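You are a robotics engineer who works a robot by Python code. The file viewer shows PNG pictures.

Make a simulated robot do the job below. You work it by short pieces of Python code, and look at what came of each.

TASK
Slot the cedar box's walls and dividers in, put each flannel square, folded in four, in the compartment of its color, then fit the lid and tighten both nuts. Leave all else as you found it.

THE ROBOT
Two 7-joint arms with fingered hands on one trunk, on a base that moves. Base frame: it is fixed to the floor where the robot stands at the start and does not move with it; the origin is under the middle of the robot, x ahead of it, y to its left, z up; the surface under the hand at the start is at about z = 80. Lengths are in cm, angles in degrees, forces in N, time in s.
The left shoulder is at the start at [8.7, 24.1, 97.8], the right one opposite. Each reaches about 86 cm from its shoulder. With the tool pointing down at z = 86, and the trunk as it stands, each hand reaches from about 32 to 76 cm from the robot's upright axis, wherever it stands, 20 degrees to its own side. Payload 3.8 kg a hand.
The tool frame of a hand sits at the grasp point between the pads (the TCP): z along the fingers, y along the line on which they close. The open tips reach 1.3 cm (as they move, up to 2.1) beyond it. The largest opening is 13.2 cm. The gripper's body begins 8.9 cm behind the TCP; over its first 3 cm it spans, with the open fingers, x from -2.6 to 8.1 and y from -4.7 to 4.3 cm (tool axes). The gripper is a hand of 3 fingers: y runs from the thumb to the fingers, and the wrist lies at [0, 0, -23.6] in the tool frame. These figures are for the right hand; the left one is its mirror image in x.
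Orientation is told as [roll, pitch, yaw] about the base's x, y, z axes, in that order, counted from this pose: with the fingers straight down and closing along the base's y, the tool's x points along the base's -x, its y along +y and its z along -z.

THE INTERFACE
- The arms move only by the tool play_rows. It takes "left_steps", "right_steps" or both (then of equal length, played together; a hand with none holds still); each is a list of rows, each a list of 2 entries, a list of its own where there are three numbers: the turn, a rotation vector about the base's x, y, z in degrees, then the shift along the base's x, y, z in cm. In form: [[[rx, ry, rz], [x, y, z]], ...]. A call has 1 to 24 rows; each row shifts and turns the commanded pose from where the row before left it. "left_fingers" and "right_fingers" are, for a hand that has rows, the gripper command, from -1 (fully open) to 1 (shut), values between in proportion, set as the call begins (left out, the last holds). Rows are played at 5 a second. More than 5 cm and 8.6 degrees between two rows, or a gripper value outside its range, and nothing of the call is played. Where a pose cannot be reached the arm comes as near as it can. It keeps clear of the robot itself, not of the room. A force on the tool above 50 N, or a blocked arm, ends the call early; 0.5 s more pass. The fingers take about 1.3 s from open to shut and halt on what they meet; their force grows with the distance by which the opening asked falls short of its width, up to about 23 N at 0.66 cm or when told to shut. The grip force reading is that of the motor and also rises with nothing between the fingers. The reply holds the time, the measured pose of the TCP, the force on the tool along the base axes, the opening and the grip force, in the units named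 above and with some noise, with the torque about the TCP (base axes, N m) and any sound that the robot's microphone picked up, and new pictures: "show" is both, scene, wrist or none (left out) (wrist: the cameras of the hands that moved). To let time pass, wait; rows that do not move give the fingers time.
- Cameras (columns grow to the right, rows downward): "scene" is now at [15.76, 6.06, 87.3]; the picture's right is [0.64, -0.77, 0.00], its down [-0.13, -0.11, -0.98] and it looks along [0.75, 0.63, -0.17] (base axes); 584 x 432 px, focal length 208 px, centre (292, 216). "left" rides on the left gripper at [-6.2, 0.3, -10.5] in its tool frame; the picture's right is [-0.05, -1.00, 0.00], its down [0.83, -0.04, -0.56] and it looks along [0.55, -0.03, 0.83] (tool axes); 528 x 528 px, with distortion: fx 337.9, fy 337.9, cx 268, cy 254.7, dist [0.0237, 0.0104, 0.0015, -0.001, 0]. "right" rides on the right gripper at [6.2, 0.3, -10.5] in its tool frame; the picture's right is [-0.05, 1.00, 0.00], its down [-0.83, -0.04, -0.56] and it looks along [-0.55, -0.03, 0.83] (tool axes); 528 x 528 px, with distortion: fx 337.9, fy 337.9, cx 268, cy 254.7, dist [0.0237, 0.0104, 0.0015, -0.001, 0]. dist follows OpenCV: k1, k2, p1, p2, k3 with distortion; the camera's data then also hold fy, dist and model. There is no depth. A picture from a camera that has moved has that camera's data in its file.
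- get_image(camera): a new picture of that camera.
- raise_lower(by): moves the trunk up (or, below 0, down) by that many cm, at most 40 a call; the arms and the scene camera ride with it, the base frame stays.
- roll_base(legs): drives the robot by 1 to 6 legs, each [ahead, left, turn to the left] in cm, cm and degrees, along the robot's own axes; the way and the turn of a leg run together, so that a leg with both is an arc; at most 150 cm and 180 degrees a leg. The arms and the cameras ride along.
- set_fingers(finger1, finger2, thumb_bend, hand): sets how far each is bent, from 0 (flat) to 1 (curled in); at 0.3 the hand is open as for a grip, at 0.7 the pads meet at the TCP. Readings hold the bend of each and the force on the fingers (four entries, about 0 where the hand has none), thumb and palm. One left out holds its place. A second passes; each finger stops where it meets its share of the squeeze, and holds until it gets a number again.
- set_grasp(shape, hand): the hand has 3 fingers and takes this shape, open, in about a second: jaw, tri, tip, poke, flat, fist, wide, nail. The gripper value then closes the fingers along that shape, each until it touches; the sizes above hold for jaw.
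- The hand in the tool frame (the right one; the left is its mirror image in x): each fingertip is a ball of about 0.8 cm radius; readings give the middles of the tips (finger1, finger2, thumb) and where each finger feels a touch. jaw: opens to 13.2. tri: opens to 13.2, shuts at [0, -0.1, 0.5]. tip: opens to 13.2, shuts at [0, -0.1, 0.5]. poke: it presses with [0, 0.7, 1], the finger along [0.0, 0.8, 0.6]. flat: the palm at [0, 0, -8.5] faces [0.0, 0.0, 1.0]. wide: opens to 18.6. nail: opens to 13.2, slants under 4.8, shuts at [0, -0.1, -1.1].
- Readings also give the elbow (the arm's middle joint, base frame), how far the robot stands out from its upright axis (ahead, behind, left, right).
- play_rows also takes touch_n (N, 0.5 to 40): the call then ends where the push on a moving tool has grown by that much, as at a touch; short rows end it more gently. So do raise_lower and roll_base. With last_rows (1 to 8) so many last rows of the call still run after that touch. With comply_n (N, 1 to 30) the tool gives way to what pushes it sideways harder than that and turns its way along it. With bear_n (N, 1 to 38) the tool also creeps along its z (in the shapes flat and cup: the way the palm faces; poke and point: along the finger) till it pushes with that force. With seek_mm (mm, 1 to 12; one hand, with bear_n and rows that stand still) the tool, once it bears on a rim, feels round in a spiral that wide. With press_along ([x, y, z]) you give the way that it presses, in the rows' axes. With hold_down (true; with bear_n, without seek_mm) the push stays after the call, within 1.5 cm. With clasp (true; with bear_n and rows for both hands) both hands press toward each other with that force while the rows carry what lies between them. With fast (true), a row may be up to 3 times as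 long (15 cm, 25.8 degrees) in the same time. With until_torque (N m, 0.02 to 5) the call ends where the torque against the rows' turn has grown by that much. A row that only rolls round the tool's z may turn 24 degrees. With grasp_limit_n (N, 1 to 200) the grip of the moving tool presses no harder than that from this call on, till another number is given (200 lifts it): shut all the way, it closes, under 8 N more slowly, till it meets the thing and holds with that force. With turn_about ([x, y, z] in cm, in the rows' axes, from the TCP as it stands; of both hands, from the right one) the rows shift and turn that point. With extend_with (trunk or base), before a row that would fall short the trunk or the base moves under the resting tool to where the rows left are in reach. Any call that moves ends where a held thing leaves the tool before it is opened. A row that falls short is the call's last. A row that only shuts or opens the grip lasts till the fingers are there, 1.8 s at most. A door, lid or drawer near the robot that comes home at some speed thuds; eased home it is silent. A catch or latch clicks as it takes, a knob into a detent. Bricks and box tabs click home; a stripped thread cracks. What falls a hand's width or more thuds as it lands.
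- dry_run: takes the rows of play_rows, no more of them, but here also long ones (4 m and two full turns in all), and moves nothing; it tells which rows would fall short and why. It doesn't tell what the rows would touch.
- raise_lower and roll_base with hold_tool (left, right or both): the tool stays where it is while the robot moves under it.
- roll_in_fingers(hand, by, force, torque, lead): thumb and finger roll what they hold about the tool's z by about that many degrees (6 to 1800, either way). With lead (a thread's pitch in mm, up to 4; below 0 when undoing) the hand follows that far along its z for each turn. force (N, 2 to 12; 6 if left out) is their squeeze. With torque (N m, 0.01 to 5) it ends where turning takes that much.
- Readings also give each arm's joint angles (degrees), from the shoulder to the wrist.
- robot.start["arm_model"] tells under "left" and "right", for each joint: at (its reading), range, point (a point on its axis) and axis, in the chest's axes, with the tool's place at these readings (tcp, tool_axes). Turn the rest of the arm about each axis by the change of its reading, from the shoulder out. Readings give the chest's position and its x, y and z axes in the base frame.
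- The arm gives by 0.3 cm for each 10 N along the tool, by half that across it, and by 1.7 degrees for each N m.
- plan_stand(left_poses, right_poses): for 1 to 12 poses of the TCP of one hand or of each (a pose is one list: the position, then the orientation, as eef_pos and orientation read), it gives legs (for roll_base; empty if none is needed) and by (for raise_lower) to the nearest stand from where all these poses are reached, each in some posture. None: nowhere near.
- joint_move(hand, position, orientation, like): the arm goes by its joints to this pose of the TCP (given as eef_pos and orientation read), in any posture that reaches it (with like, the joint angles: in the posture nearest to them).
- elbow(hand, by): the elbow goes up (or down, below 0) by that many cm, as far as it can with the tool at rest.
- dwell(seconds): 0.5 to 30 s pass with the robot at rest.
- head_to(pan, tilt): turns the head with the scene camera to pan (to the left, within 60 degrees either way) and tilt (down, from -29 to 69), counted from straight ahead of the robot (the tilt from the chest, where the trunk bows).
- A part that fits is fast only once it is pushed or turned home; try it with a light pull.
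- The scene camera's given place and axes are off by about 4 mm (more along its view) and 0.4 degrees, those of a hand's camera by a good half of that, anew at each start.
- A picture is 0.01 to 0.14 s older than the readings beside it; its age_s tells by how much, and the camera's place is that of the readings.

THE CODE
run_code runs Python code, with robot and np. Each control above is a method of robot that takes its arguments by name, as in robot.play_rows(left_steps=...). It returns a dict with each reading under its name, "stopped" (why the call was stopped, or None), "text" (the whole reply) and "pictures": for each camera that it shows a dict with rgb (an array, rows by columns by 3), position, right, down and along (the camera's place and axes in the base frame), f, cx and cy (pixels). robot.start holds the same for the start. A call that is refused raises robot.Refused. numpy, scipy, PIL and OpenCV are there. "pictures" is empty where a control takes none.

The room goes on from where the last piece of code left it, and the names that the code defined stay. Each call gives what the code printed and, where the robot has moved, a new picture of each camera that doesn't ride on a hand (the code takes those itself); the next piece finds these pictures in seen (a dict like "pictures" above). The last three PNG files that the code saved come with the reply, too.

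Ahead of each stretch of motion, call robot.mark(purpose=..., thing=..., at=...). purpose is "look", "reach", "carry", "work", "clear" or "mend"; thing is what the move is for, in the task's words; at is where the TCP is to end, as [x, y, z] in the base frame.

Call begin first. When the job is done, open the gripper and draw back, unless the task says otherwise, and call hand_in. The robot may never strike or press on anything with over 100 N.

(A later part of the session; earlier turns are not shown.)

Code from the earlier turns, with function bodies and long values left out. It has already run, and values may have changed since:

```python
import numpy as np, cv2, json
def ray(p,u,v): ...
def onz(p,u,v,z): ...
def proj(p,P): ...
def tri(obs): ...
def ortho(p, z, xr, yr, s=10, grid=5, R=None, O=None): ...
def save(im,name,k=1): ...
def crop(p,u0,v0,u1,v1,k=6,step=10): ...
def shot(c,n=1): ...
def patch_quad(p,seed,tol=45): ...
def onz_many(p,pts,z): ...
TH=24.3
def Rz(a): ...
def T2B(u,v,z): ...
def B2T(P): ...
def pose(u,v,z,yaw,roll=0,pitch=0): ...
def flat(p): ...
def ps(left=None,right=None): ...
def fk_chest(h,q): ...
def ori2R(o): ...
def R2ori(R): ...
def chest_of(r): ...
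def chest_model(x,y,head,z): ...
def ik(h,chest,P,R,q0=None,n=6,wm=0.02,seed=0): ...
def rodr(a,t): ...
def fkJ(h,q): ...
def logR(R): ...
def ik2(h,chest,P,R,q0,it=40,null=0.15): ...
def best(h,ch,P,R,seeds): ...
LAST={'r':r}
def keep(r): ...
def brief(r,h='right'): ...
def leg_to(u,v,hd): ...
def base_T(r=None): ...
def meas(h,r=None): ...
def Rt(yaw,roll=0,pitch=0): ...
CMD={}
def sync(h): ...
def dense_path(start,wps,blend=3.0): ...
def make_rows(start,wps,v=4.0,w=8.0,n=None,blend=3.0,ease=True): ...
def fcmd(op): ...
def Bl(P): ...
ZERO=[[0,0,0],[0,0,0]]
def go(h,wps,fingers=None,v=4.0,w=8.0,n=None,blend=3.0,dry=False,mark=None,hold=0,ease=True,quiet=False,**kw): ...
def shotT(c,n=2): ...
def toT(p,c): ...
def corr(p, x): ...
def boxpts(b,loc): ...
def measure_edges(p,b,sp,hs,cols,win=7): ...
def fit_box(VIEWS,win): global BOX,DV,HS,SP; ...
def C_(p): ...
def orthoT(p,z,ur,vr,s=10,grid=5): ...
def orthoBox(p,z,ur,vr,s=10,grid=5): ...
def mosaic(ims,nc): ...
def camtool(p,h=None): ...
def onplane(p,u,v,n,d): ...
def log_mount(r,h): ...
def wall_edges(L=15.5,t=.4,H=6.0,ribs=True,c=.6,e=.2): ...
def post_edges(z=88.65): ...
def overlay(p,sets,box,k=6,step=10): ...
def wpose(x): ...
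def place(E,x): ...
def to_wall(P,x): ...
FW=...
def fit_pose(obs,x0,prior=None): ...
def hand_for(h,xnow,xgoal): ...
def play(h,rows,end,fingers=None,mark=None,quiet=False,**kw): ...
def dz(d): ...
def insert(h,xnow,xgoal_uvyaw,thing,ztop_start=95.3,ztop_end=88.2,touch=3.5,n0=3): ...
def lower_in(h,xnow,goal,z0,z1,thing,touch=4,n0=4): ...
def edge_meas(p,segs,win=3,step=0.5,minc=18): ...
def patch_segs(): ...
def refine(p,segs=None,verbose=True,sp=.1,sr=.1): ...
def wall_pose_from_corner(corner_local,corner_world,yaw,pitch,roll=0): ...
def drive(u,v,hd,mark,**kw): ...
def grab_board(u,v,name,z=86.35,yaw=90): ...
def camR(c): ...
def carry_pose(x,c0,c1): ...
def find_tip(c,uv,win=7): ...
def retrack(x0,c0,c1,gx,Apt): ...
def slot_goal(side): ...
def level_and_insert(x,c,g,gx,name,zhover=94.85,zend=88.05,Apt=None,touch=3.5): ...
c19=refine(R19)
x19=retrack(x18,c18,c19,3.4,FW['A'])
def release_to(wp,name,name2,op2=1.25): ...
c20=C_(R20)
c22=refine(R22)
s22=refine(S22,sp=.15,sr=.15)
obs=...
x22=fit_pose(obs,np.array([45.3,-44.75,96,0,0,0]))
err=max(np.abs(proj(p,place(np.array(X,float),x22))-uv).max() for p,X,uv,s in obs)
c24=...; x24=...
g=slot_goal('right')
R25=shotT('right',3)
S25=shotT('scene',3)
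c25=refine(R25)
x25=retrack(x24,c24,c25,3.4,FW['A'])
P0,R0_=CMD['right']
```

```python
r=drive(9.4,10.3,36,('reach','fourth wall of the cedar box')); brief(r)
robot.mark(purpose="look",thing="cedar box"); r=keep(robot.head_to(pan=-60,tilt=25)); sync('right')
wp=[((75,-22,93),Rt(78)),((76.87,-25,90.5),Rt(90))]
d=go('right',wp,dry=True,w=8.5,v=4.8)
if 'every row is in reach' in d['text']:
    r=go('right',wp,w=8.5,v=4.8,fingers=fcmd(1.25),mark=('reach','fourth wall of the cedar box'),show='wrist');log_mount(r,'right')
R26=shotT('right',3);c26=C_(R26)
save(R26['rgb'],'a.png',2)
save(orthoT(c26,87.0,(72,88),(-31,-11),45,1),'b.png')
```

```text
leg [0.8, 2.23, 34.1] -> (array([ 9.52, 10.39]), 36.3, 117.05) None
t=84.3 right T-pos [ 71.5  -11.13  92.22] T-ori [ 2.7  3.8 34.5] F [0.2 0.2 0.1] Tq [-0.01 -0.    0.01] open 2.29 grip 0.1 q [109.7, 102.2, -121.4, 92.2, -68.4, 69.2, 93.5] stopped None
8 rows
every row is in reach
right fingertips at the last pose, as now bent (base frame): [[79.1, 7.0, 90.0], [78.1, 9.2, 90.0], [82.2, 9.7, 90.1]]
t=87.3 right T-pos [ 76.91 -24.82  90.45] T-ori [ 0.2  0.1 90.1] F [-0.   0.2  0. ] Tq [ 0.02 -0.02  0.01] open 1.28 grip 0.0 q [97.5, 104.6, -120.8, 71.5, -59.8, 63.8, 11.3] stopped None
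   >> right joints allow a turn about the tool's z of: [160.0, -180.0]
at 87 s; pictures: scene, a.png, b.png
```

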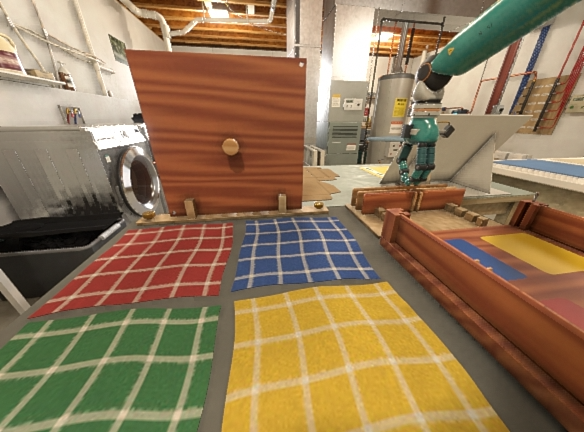

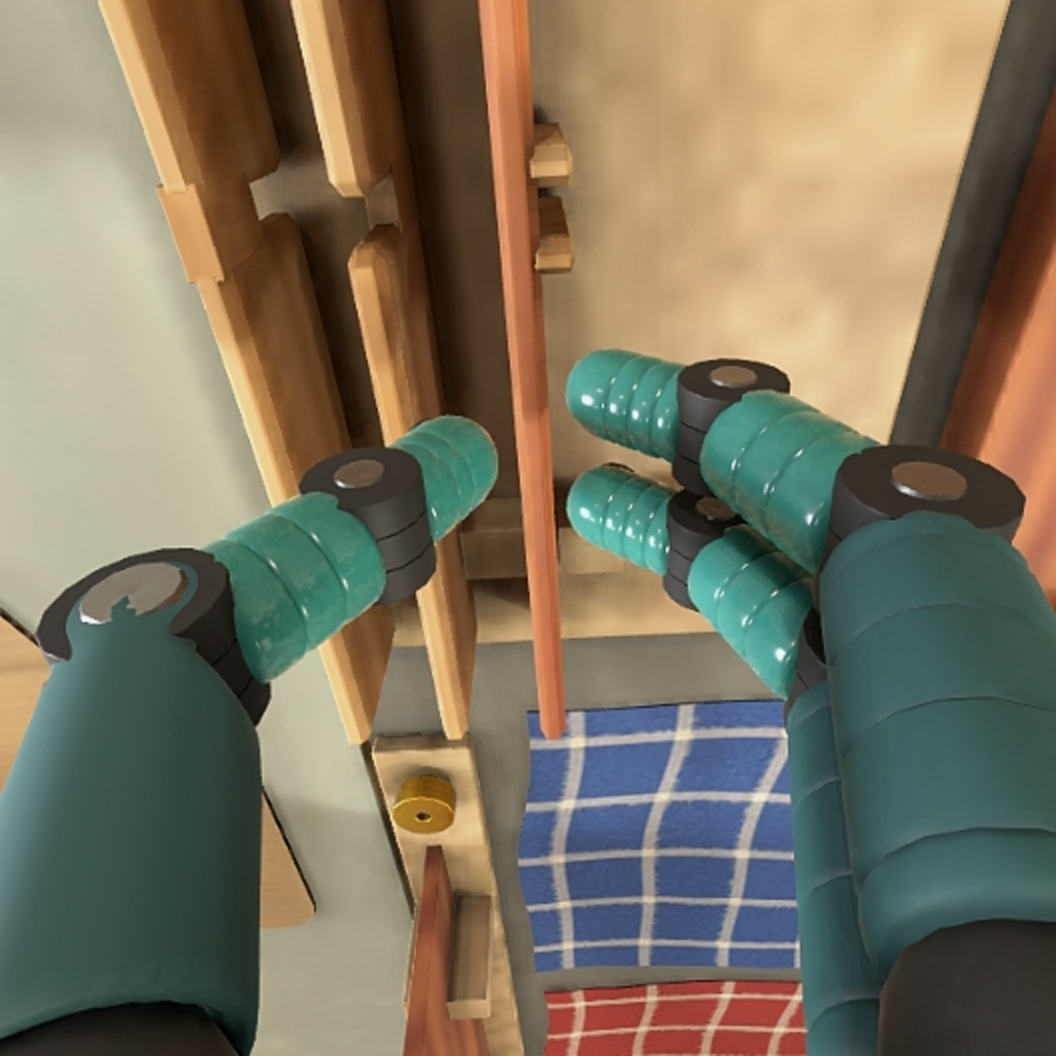

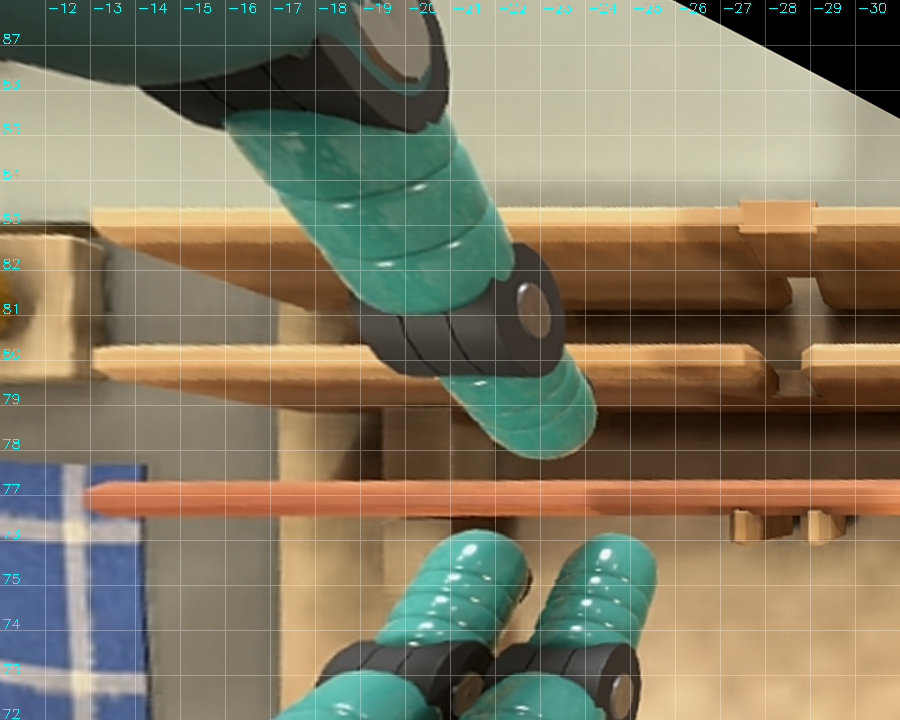

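```python
def grab2(u,v,name,z=86.35):
    r=go('right',[((u,v,89),Rt(90)),((u,v,z+.3),Rt(90))],v=1.2,blend=.5,mark=('reach',name),touch_n=4)
    if r['stopped']: return False
    r=go('right',[((u+.02,v,z),Rt(90))],fingers=1,n=2,hold=2,mark=('reach',name),show='wrist');log_mount(r,'right')
    return (not r['stopped']) and 0.3<r['right_opening']<1.0
ok=grab2(76.95,-25.08,'fourth wall of the cedar box')
R27=shotT('right',2)
if ok:
    wp=[((76.97,-25.08,90),Rt(90)),((76,-25.08,97),Rt(90)),((64,-25.08,98),Rt(90)),((61.7,-25.08,96),Rt(90))]
    d=go('right',wp,dry=True,w=8.4,blend=2,v=3.5)
    if 'every row is in reach' in d['text']:
        r=go('right',wp,w=8.4,blend=2,v=3.5,mark=('carry','fourth wall of the cedar box'),show='wrist');log_mount(r,'right')
R28=shotT('right',3);S28=shotT('scene',3)
c28=refine(R28);s28=refine(S28,sp=.15,sr=.15)
save(R28['rgb'],'a.png',2)
save(mosaic([overlay(c28,[],(230,50,320,180),6),overlay(c28,[(post_edges(),(255,255,0))],(230,320,320,460),6)],2),'b.png')
save(overlay(s28,[(post_edges(),(255,255,0))],(370,130,580,260),6),'c.png')
```

```text
t=89.3 right T-pos [ 77.09 -24.89  86.65] T-ori [-0.1 -0.1 89.8] F [ 0.4 -0.5  0.3] Tq [ 0.02 -0.02  0.02] open 1.28 grip 0.0 q [91.4, 100.9, -122.0, 70.0, -55.0, 57.3, 9.4] stopped None
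   >> right joints allow a turn about the tool's z of: [160.0, -180.0]
t=90.6 right T-pos [ 76.92 -25.17  86.35] T-ori [-0.1  0.  89.9] F [0.4 0.1 0.9] Tq [ 0.02  0.   -0.01] open 0.49 grip 23.5 q [90.9, 100.7, -122.1, 69.8, -54.6, 56.8, 9.0] stopped None
   >> right joints allow a turn about the tool's z of: [160.0, -180.0]
9 rows
every row is in reach
right fingertips at the last pose, as now bent (base frame): [[66.3, 1.1, 95.5], [65.3, 3.3, 95.5], [67.6, 3.0, 95.7]]
t=92.9 right T-pos [ 61.79 -24.92  96.23] T-ori [-0.1  0.  89.7] F [-0.1 -0.9 -1.7] Tq [0.04 0.01 0.01] open 0.52 grip 22.6 q [103.3, 136.0, -108.4, 111.6, -80.0, 76.9, 29.5] stopped None
   >> right joints allow a turn about the tool's z of: [140.0, -200.0]
refine [-0.02 -0.1  -0.13 -0.    0.05 -0.15] 107 med 0.09
refine [-0.   -0.01  0.09  0.05 -0.08 -0.  ] 155 med 0.21
at 93 s; pictures: scene, a.png, b.png, c.png
```

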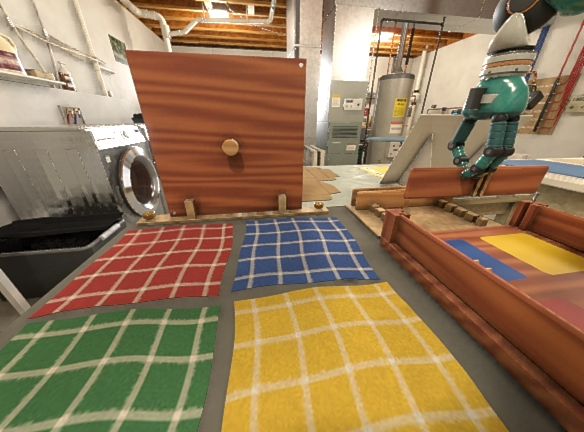

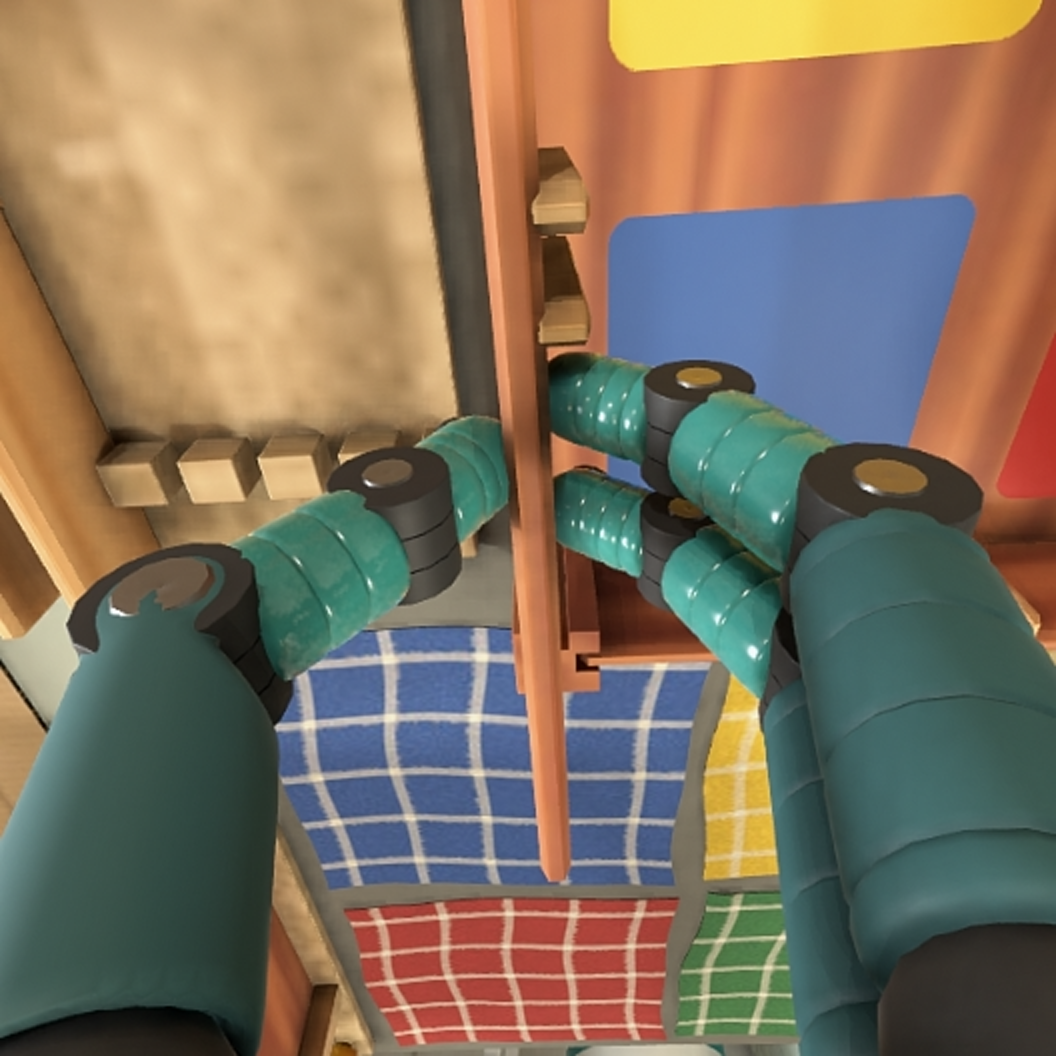

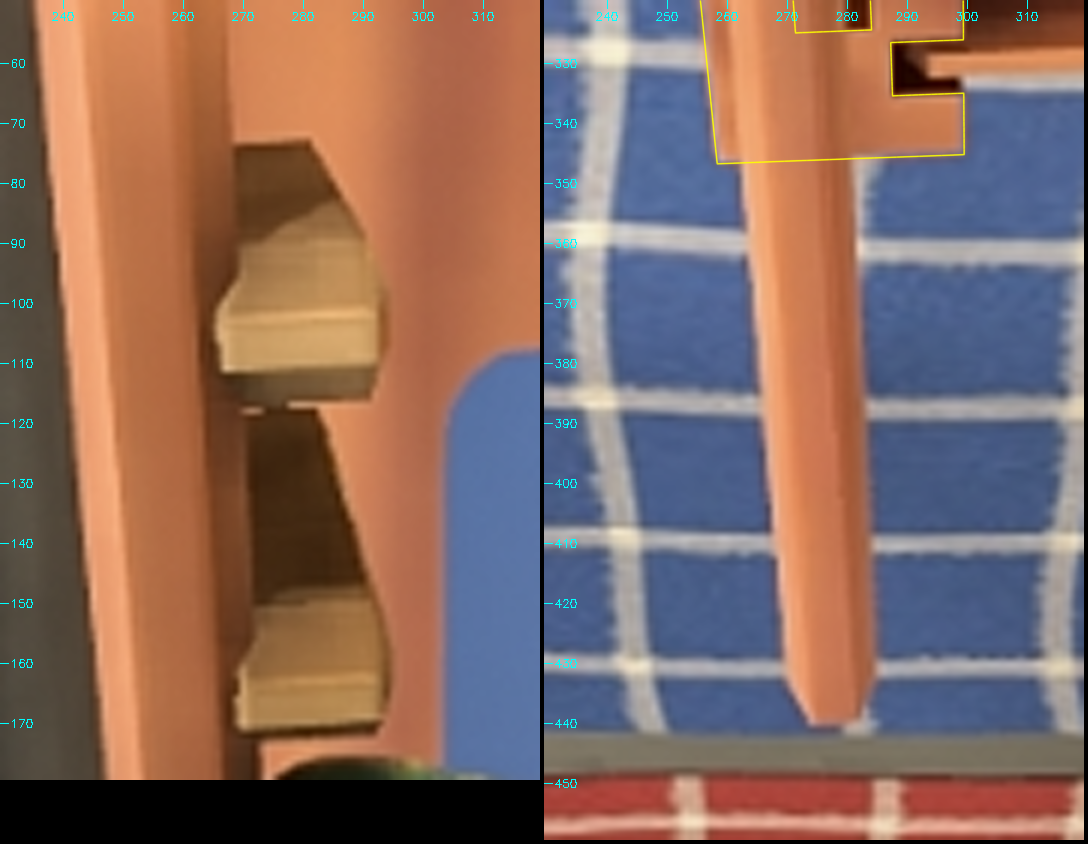

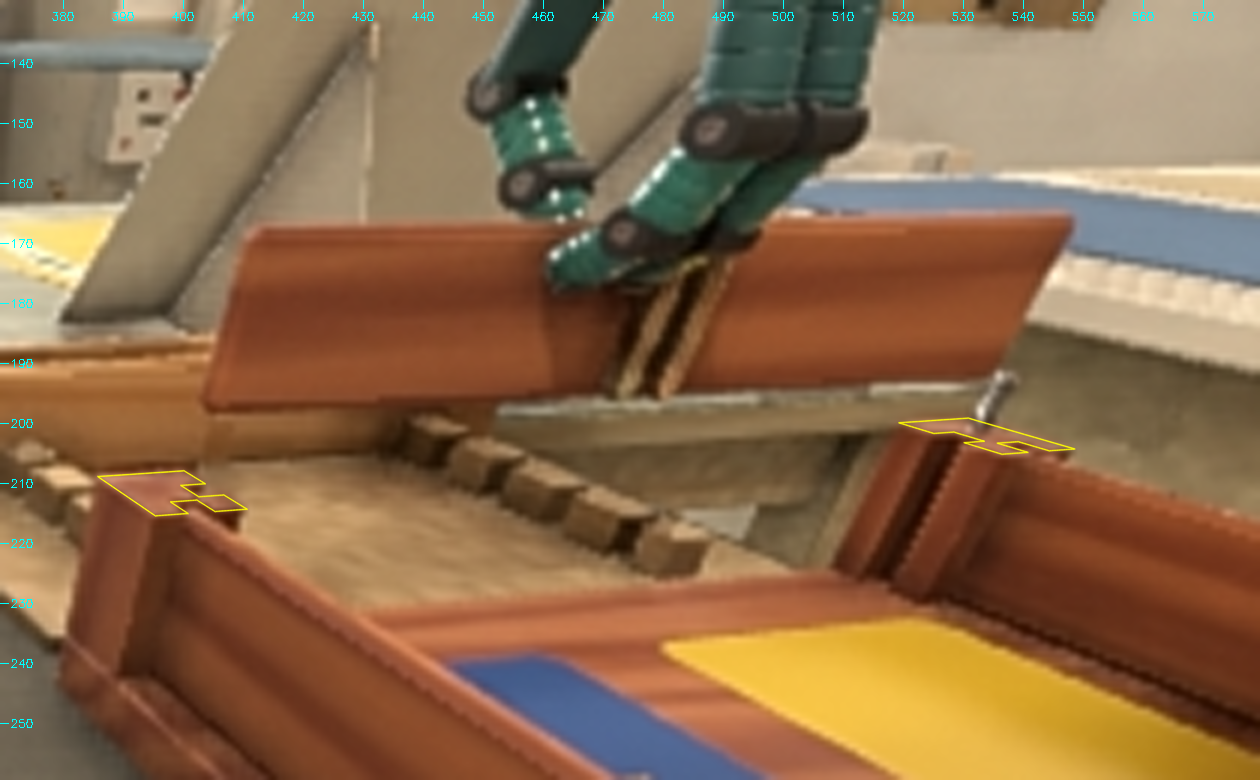

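```python
obs=[(c28,FW['A'],(278,440.3),.5),(c28,FW['B'],(279,106.3),.5),(c28,FW['C'],(280.8,166.5),.5),(c28,FW['D'],(282,117.5),.7),(c28,FW['D1'],(281,72.8),.7),
(s28,(15.4,0,0),(412.3,167),1.),(s28,(-15.4,0.1,0),(547.8,165),1.),(s28,(15.45,.2,-5.85),(404.3,198.3),1.)]
x28=fit_pose(obs,np.array([61.7,-28.3,96.5,90,0,0]))
err=max(np.abs(proj(p,place(np.array(X,float),x28))-uv).max() for p,X,uv,s in obs); print(err)
if err<2:
    r,x29,c29=level_and_insert(x28,c28,slot_goal('far'),3.4,'fourth wall of the cedar box')
    R30=shotT('right',3);S30=shotT('scene',3)
    c30=refine(R30); x30=retrack(x29,c29,c30,3.4,FW['A'])
    save(R30['rgb'],'a.png',2);save(crop(S30,370,130,580,300,5),'c.png')
```

```text
pose [ 61.93 -28.35  96.95  89.88  -0.67  -1.36] sd [0.01 0.01 0.04 0.1  0.14 0.23] res [ 0.1  0.1 -0.  -0.2 -0.1  0.2  0.2 -0.8 -0.2  0.9 -0.   0.9  0.8 -0.1  0.2  0.2]
0.9113153569389851
t=94.2 right T-pos [ 61.58 -25.15  93.9 ] T-ori [ 1.1  0.7 89.8] F [ 0.  -0.4 -0.9] Tq [0.03 0.03 0.  ] open 0.52 grip 23.2 q [101.8, 134.1, -111.7, 111.1, -80.5, 73.4, 29.7] stopped None
   >> right joints allow a turn about the tool's z of: [140.0, -200.0]
refine [-0.   -0.17 -0.05 -0.01 -0.1   0.01] 104 med 0.11
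tip shift px 0.1 pitch creep -0.03 pose [ 61.66 -28.65  94.69  89.82  -0.1   -0.04]
t=98.8 right T-pos [ 61.63 -24.9   87.7 ] T-ori [ 1.5  0.9 90.1] F [0.  0.5 0.7] Tq [ 0.03 -0.01 -0.01] open 0.53 grip 23.2 q [100.0, 128.3, -121.9, 109.6, -82.2, 60.9, 31.0] stopped stopped in row 20 (right hand): the force on the tool changed by as much as was asked; the commanded pose now lies on the row's line, as far along as the tool got
   >> right joints allow a turn about the tool's z of: [140.0, -200.0] | stopped in row 20 (right hand): the force on the tool changed by as much as was asked; the commanded pose now lies on the row's line, as far along as the tool got
refine [-0.03 -0.05  0.05  0.03  0.03 -0.02] 81 med 0.13
tip shift px 4.8 pitch creep -1.22 pose [ 61.79 -28.29  88.41  90.16  -1.11   0.32]
at 99 s; pictures: scene, a.png, c.png
```

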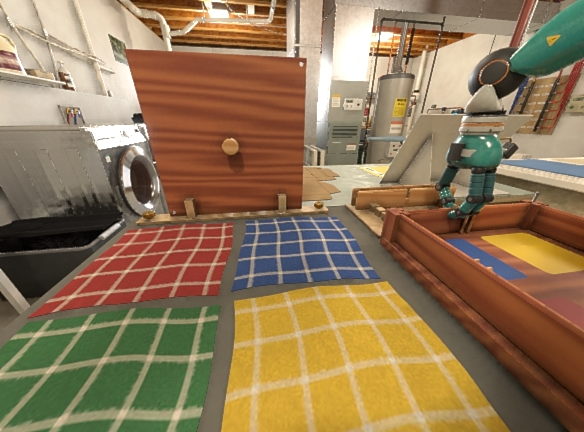

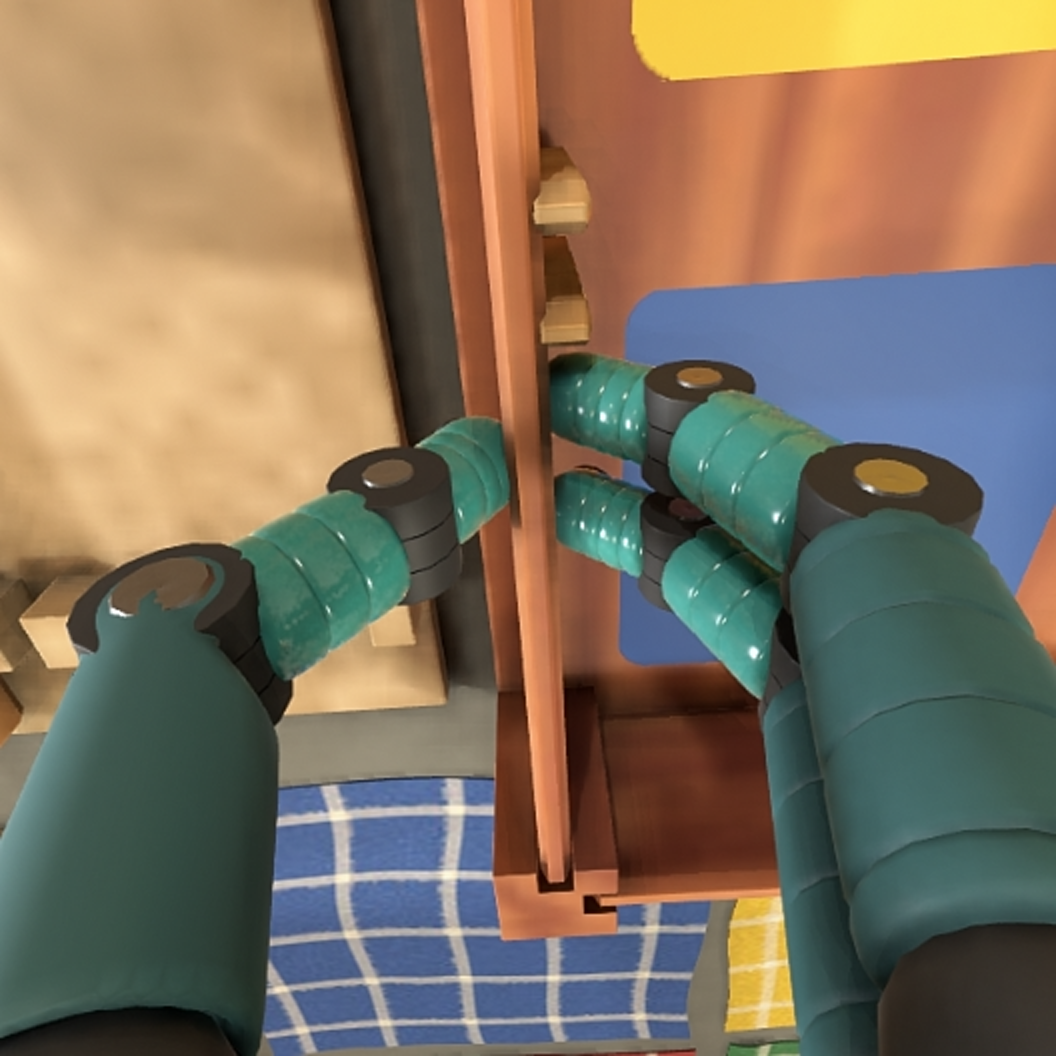

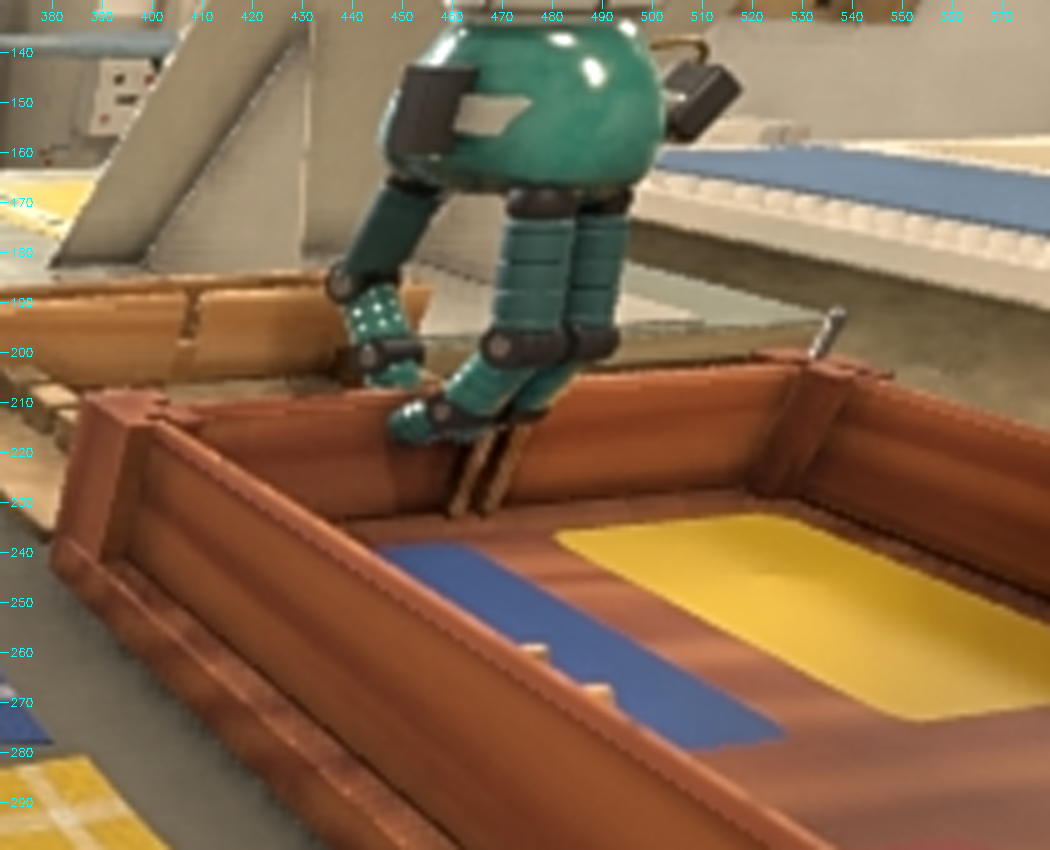

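```python
ok=release_to([((68,-25.3,93),Rt(90)),((78,-25.7,93),Rt(90)),((80.1,-25.75,90),Rt(90))],'fourth wall of the cedar box','first divider')
R31=shotT('right',3);c31=C_(R31);S31=shotT('scene',3)
save(R31['rgb'],'a.png',2)
save(mosaic([orthoT(c,z,(78.5,84.5),vr,70,.5) for z in (87.0,86.6) for vr in((-15,-11.5),(-30.5,-26.5)) for c in (c20,c26,c31)],6),'b.png')
save(mosaic([overlay(c31,[],(220,80,310,210),6),overlay(c31,[],(230,320,320,450),6)],2),'c.png')
```

```text
t=100.9 right T-pos [ 61.52 -24.88  90.62] T-ori [ 1.5  0.9 90.2] F [-0.9 -0.  -0.6] Tq [ 0.01 -0.04 -0.01] open 2.15 grip 0.1 q [99.7, 131.2, -116.0, 110.8, -81.2, 66.8, 30.4] stopped None
   >> right joints allow a turn about the tool's z of: [140.0, -200.0]
6 rows
every row is in reach
right fingertips at the last pose, as now bent (base frame): [[82.3, 7.7, 89.5], [81.3, 9.9, 89.5], [85.4, 10.4, 89.6]]
t=102.5 right T-pos [ 80.18 -25.62  89.95] T-ori [ 0.1  0.1 90.2] F [-0.2  0.1  0.5] Tq [ 0.02 -0.01 -0.02] open 1.24 grip 0.1 q [91.5, 96.1, -121.2, 57.6, -50.6, 64.6, 3.0] stopped None
   >> right joints allow a turn about the tool's z of: [170.0, -170.0]
at 102 s; pictures: scene, a.png, b.png, c.png
```

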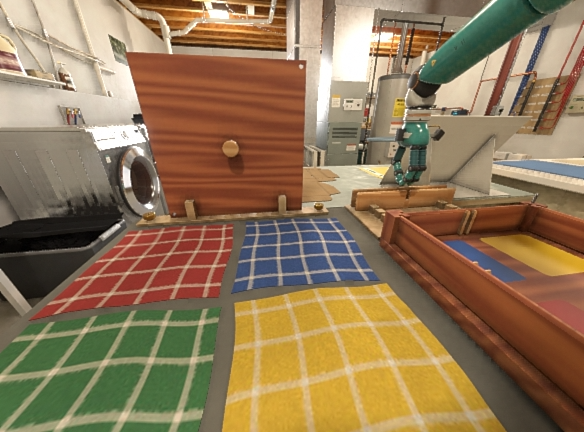

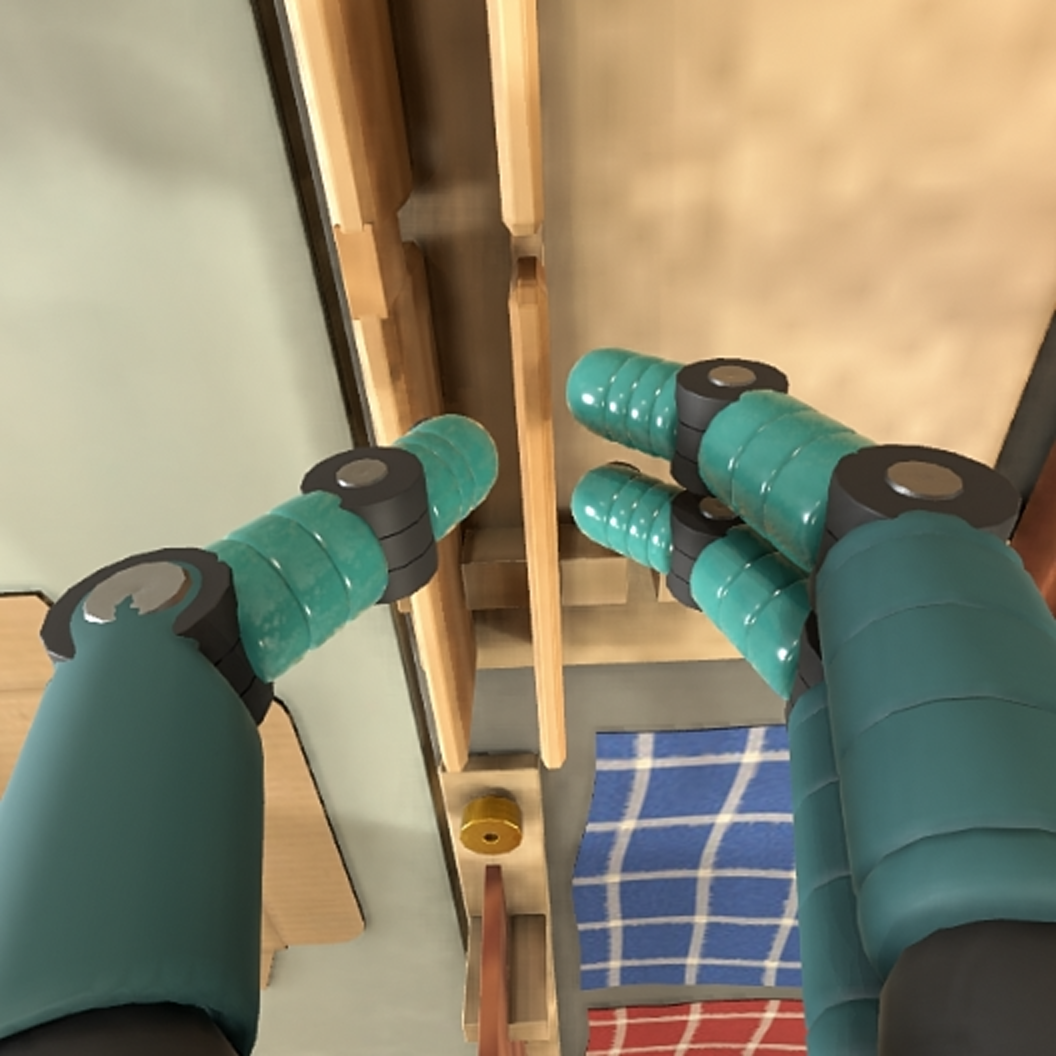

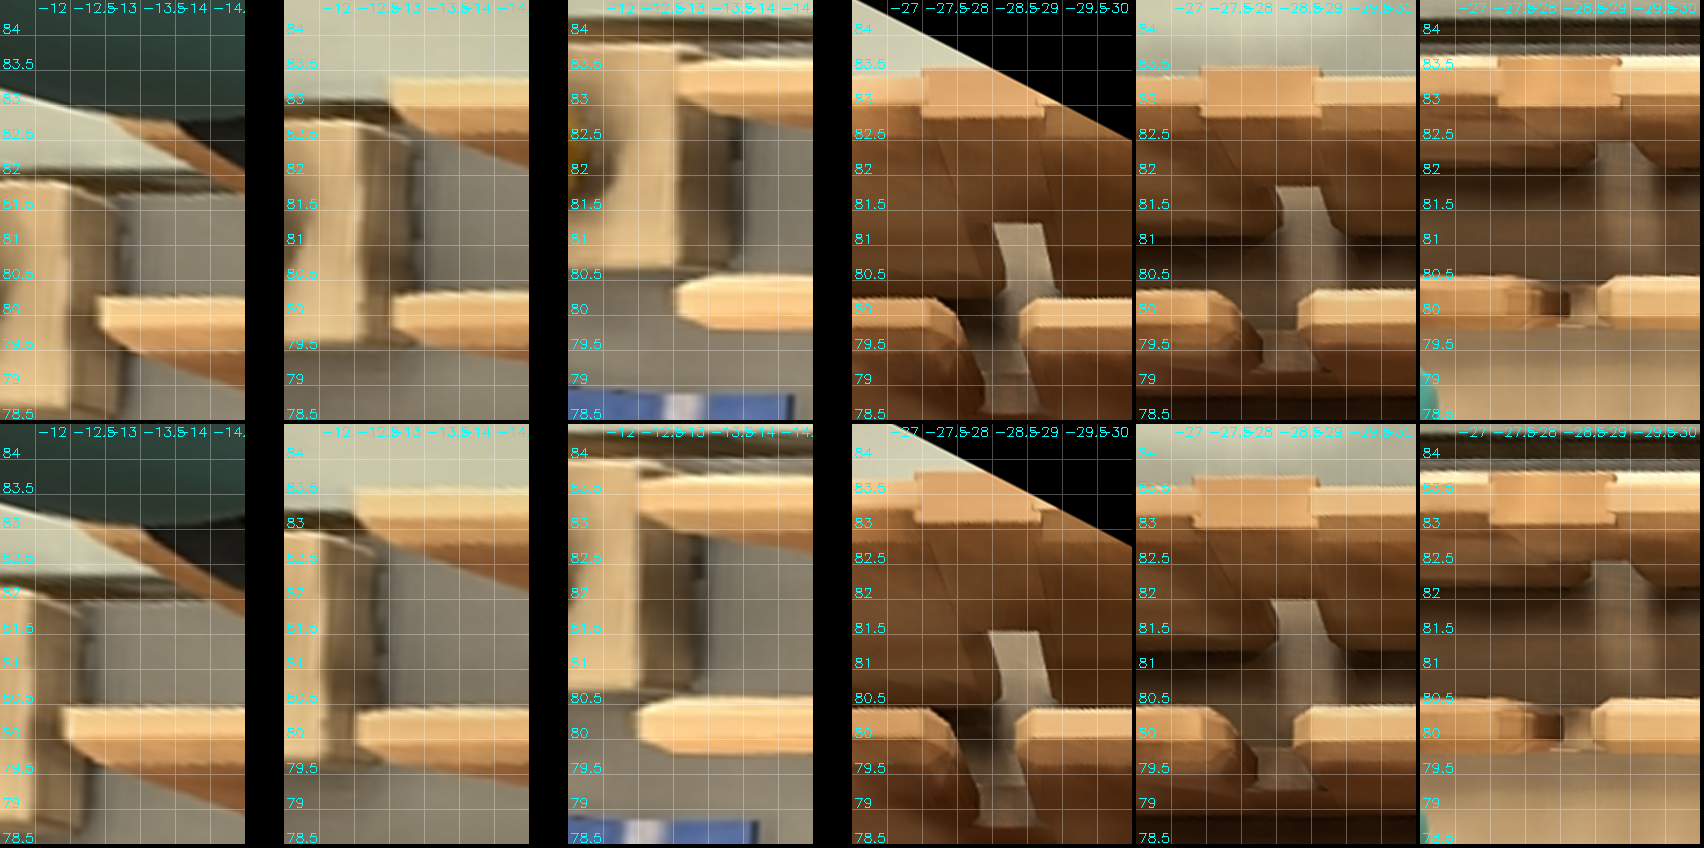

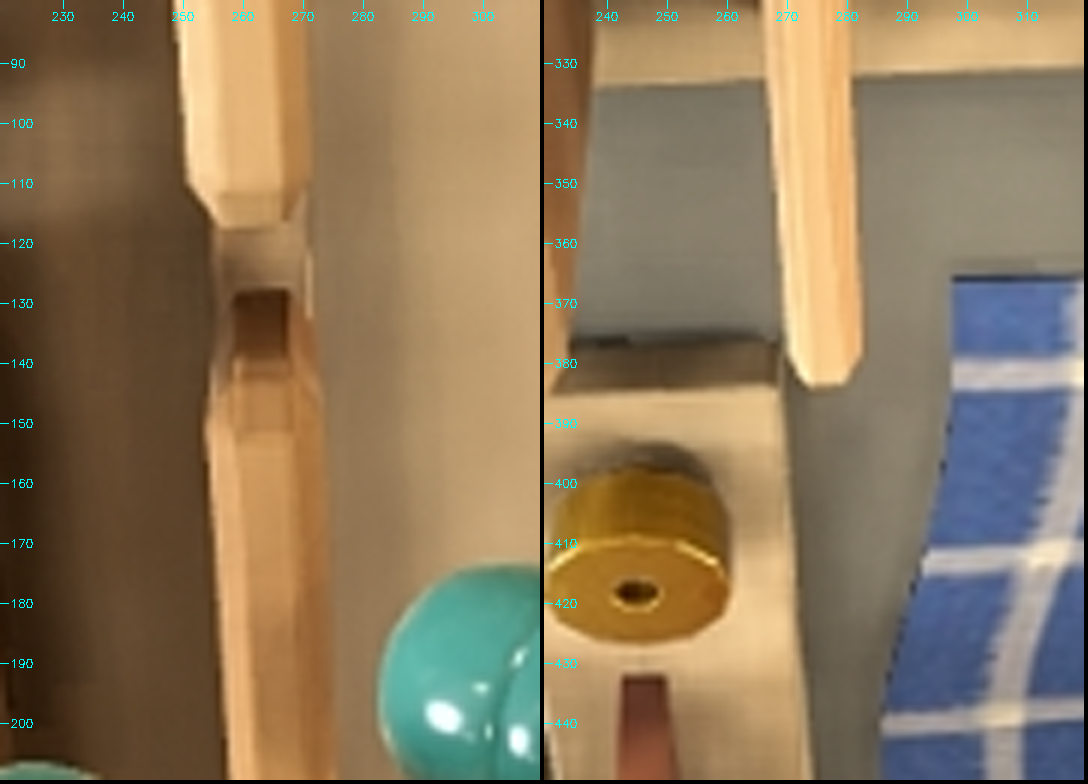

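```python
zd=86.67
pA=onz(c31,276.3,383.7,zd);pB=onz(c31,261,111.3,zd);pC=onz(c31,263.5,151.5,zd); cen=(pB+pC)/2
xd=[cen[0],cen[1],zd,90+np.degrees(np.arctan2(-(pA-cen)[0],(pA-cen)[1])),0,0]
FD={'A':to_wall(pA,xd),'B':to_wall(pB,xd),'C':to_wall(pC,xd)}; print(xd,FD)
ok=grab2(80.12,-25.75,'first divider',z=86.02)
R32=shotT('right',2)
if ok:
    wp=[((80.14,-25.75,90),Rt(90)),((79,-25.75,97),Rt(90)),((49,-25.75,98.5),Rt(90)),((45.3,-25.75,95.6),Rt(90))]
    d=go('right',wp,dry=True,w=8.4,blend=2,v=4)
    if 'every row is in reach' in d['text']:
        r=go('right',wp,w=8.4,blend=2,v=4,mark=('carry','first divider'),show='wrist');log_mount(r,'right')
R33=shotT('right',3);S33=shotT('scene',3)
c33=refine(R33);s33=refine(S33,sp=.15,sr=.15)
save(R33['rgb'],'a.png',2)
save(mosaic([overlay(c33,[],(220,90,310,220),6),overlay(c33,[(post_edges(),(255,255,0))],(230,320,320,460),6)],2),'b.png')
save(overlay(s33,[(post_edges(),(255,255,0))],(370,130,584,300),6),'c.png')
```

```text
[np.float64(80.1979388833329), np.float64(-28.407226221183556), 86.67, np.float64(89.90393938445328), 0, 0] {'A': array([15.82036291,  0.        ,  0.        ]), 'B': array([-0.75794325, -0.00454116,  0.        ]), 'C': array([0.75794325, 0.00454116, 0.        ])}
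t=104.5 right T-pos [ 80.06 -25.7   86.28] T-ori [-0.   0.1 90.1] F [-0.1  0.2 -0.2] Tq [-0.02 -0.01  0.02] open 1.27 grip 0.1 q [85.3, 93.2, -120.6, 56.2, -46.5, 59.9, 1.3] stopped None
   >> right joints allow a turn about the tool's z of: [170.0, -170.0]
t=105.6 right T-pos [ 80.04 -25.62  86.04] T-ori [ 0.   0.1 90.2] F [-0.2  0.2  0.2] Tq [0.01 0.02 0.01] open 0.49 grip 22.9 q [84.8, 93.0, -120.6, 56.1, -46.2, 59.6, 1.1] stopped None
   >> right joints allow a turn about the tool's z of: [170.0, -170.0]
13 rows
every row is in reach
right fingertips at the last pose, as now bent (base frame): [[51.4, -6.3, 95.2], [50.6, -4.0, 95.1], [52.8, -4.4, 95.3]]
t=111.4 right T-pos [ 45.19 -25.72  95.64] T-ori [-0.   0.1 90.1] F [ 0.  -0.2  0.1] Tq [0.   0.   0.04] open 0.48 grip 23.4 q [-50.9, 48.5, 71.4, 139.2, -90.8, 106.2, 36.3] stopped None
   >> right joints allow a turn about the tool's z of: [130.0, -200.0]
refine [-0.01 -0.07  0.07  0.   -0.06 -0.02] 155 med 0.1
refine [-0.03 -0.06 -0.03  0.15  0.02  0.04] 139 med 0.24
at 111 s; pictures: scene, a.png, b.png, c.png
```

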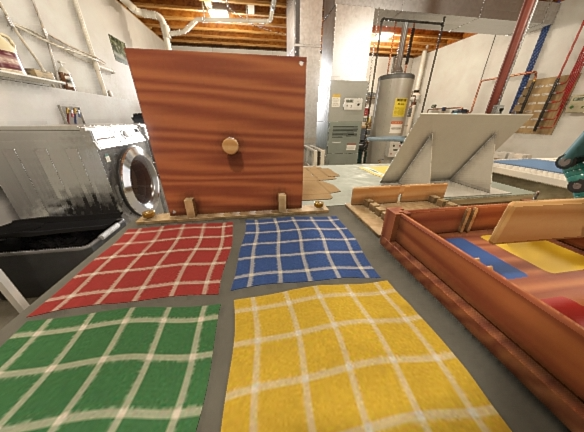

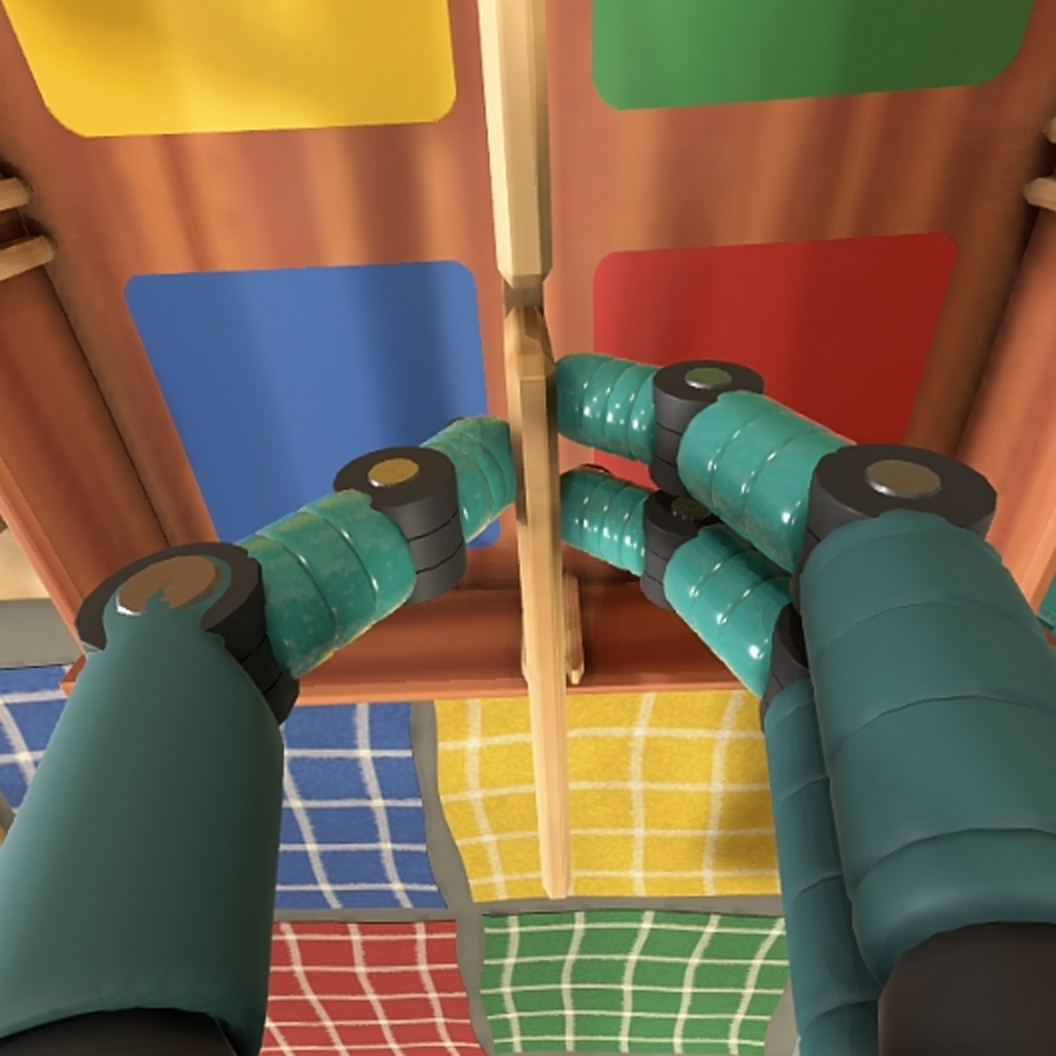

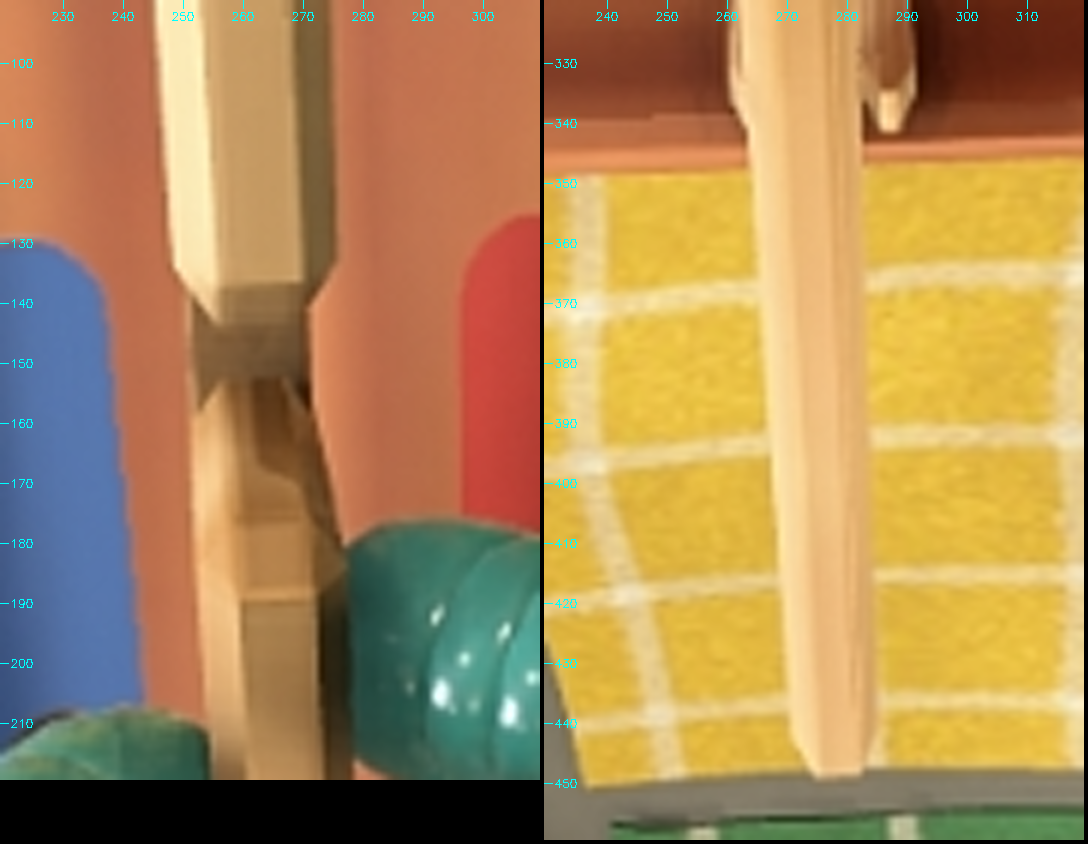

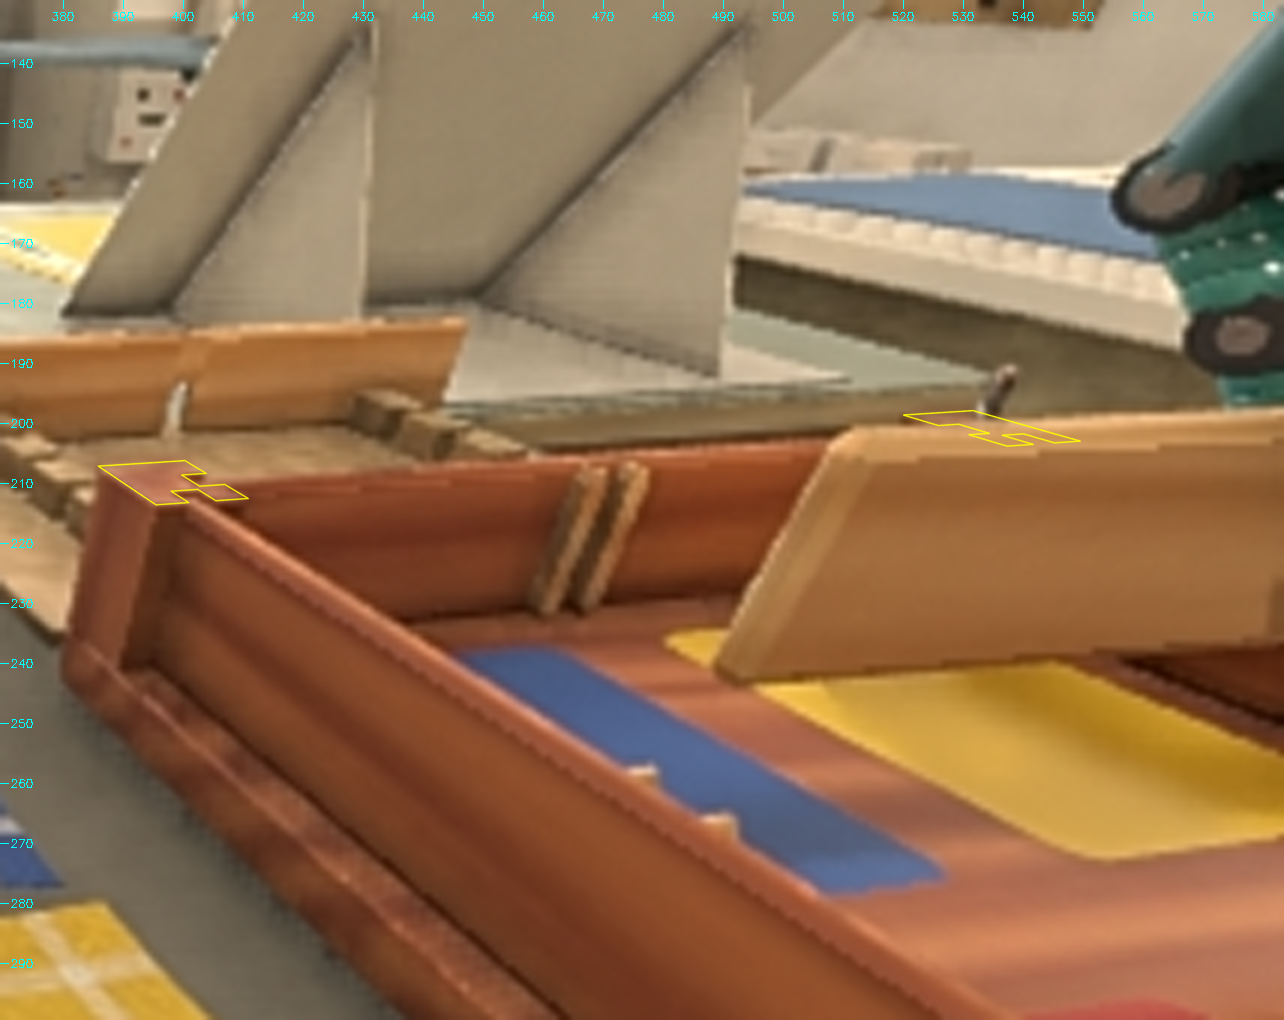

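```python
pN=to_wall(onplane(c31,263,127.7,[0,1,0],xd[1]+0.47),xd); print(pN); FD['N']=pN
obs=[(c33,FD['A'],(278.7,448.7),.5),(c33,FD['B'],(262.8,136.8),.5),(c33,FD['C'],(265.8,189.3),.5),(c33,FD['N'],(262,152.3),np.array([.6,2.])),
(s33,(15.8,0,0),(511.5,200.7),1.),(s33,(15.85,0,-5.5),(490.7,242),1.2)]
x33=fit_pose(obs,np.array([45.3,-28.3,96.3,90,0,0]))
print('left wall near rib top',onz(c33,287,338,88.42))
print('left wall pose',x19[:2],'right wall',x24[:2],x25[:2])
DE=wall_edges(L=15.9,H=5.55,ribs=False,c=.35)
save(overlay(s33,[(place(DE,x33),(0,255,255))],(440,170,584,300),7),'c.png')
save(mosaic([orthoT(c,88.42,(42,49),vr,70,.5) for c,vr in((c33,(-15,-10)),(c19,(-15,-10)),(c25,(-47,-42)),(c24,(-47,-42)))],4),'b.png')
```

```text
[ 0.47002803 -0.01632509 -2.73719285]
pose [ 45.22 -28.62  96.68  89.42   0.72  -2.36] sd [0.01 0.04 0.11 0.1  0.37 0.47] res [-0.4  0.4  0.1  0.   0.   0.1 -0.1 -0.6  0.9  1.4 -0.3  1.2]
left wall near rib top [ 44.53026135 -12.53790992  88.42      ]
left wall pose [ 45.40260404 -11.9120032 ] right wall [ 45.29442851 -44.79951715] [ 45.3776706  -44.38290185]
at 111 s; pictures: c.png, b.png
```

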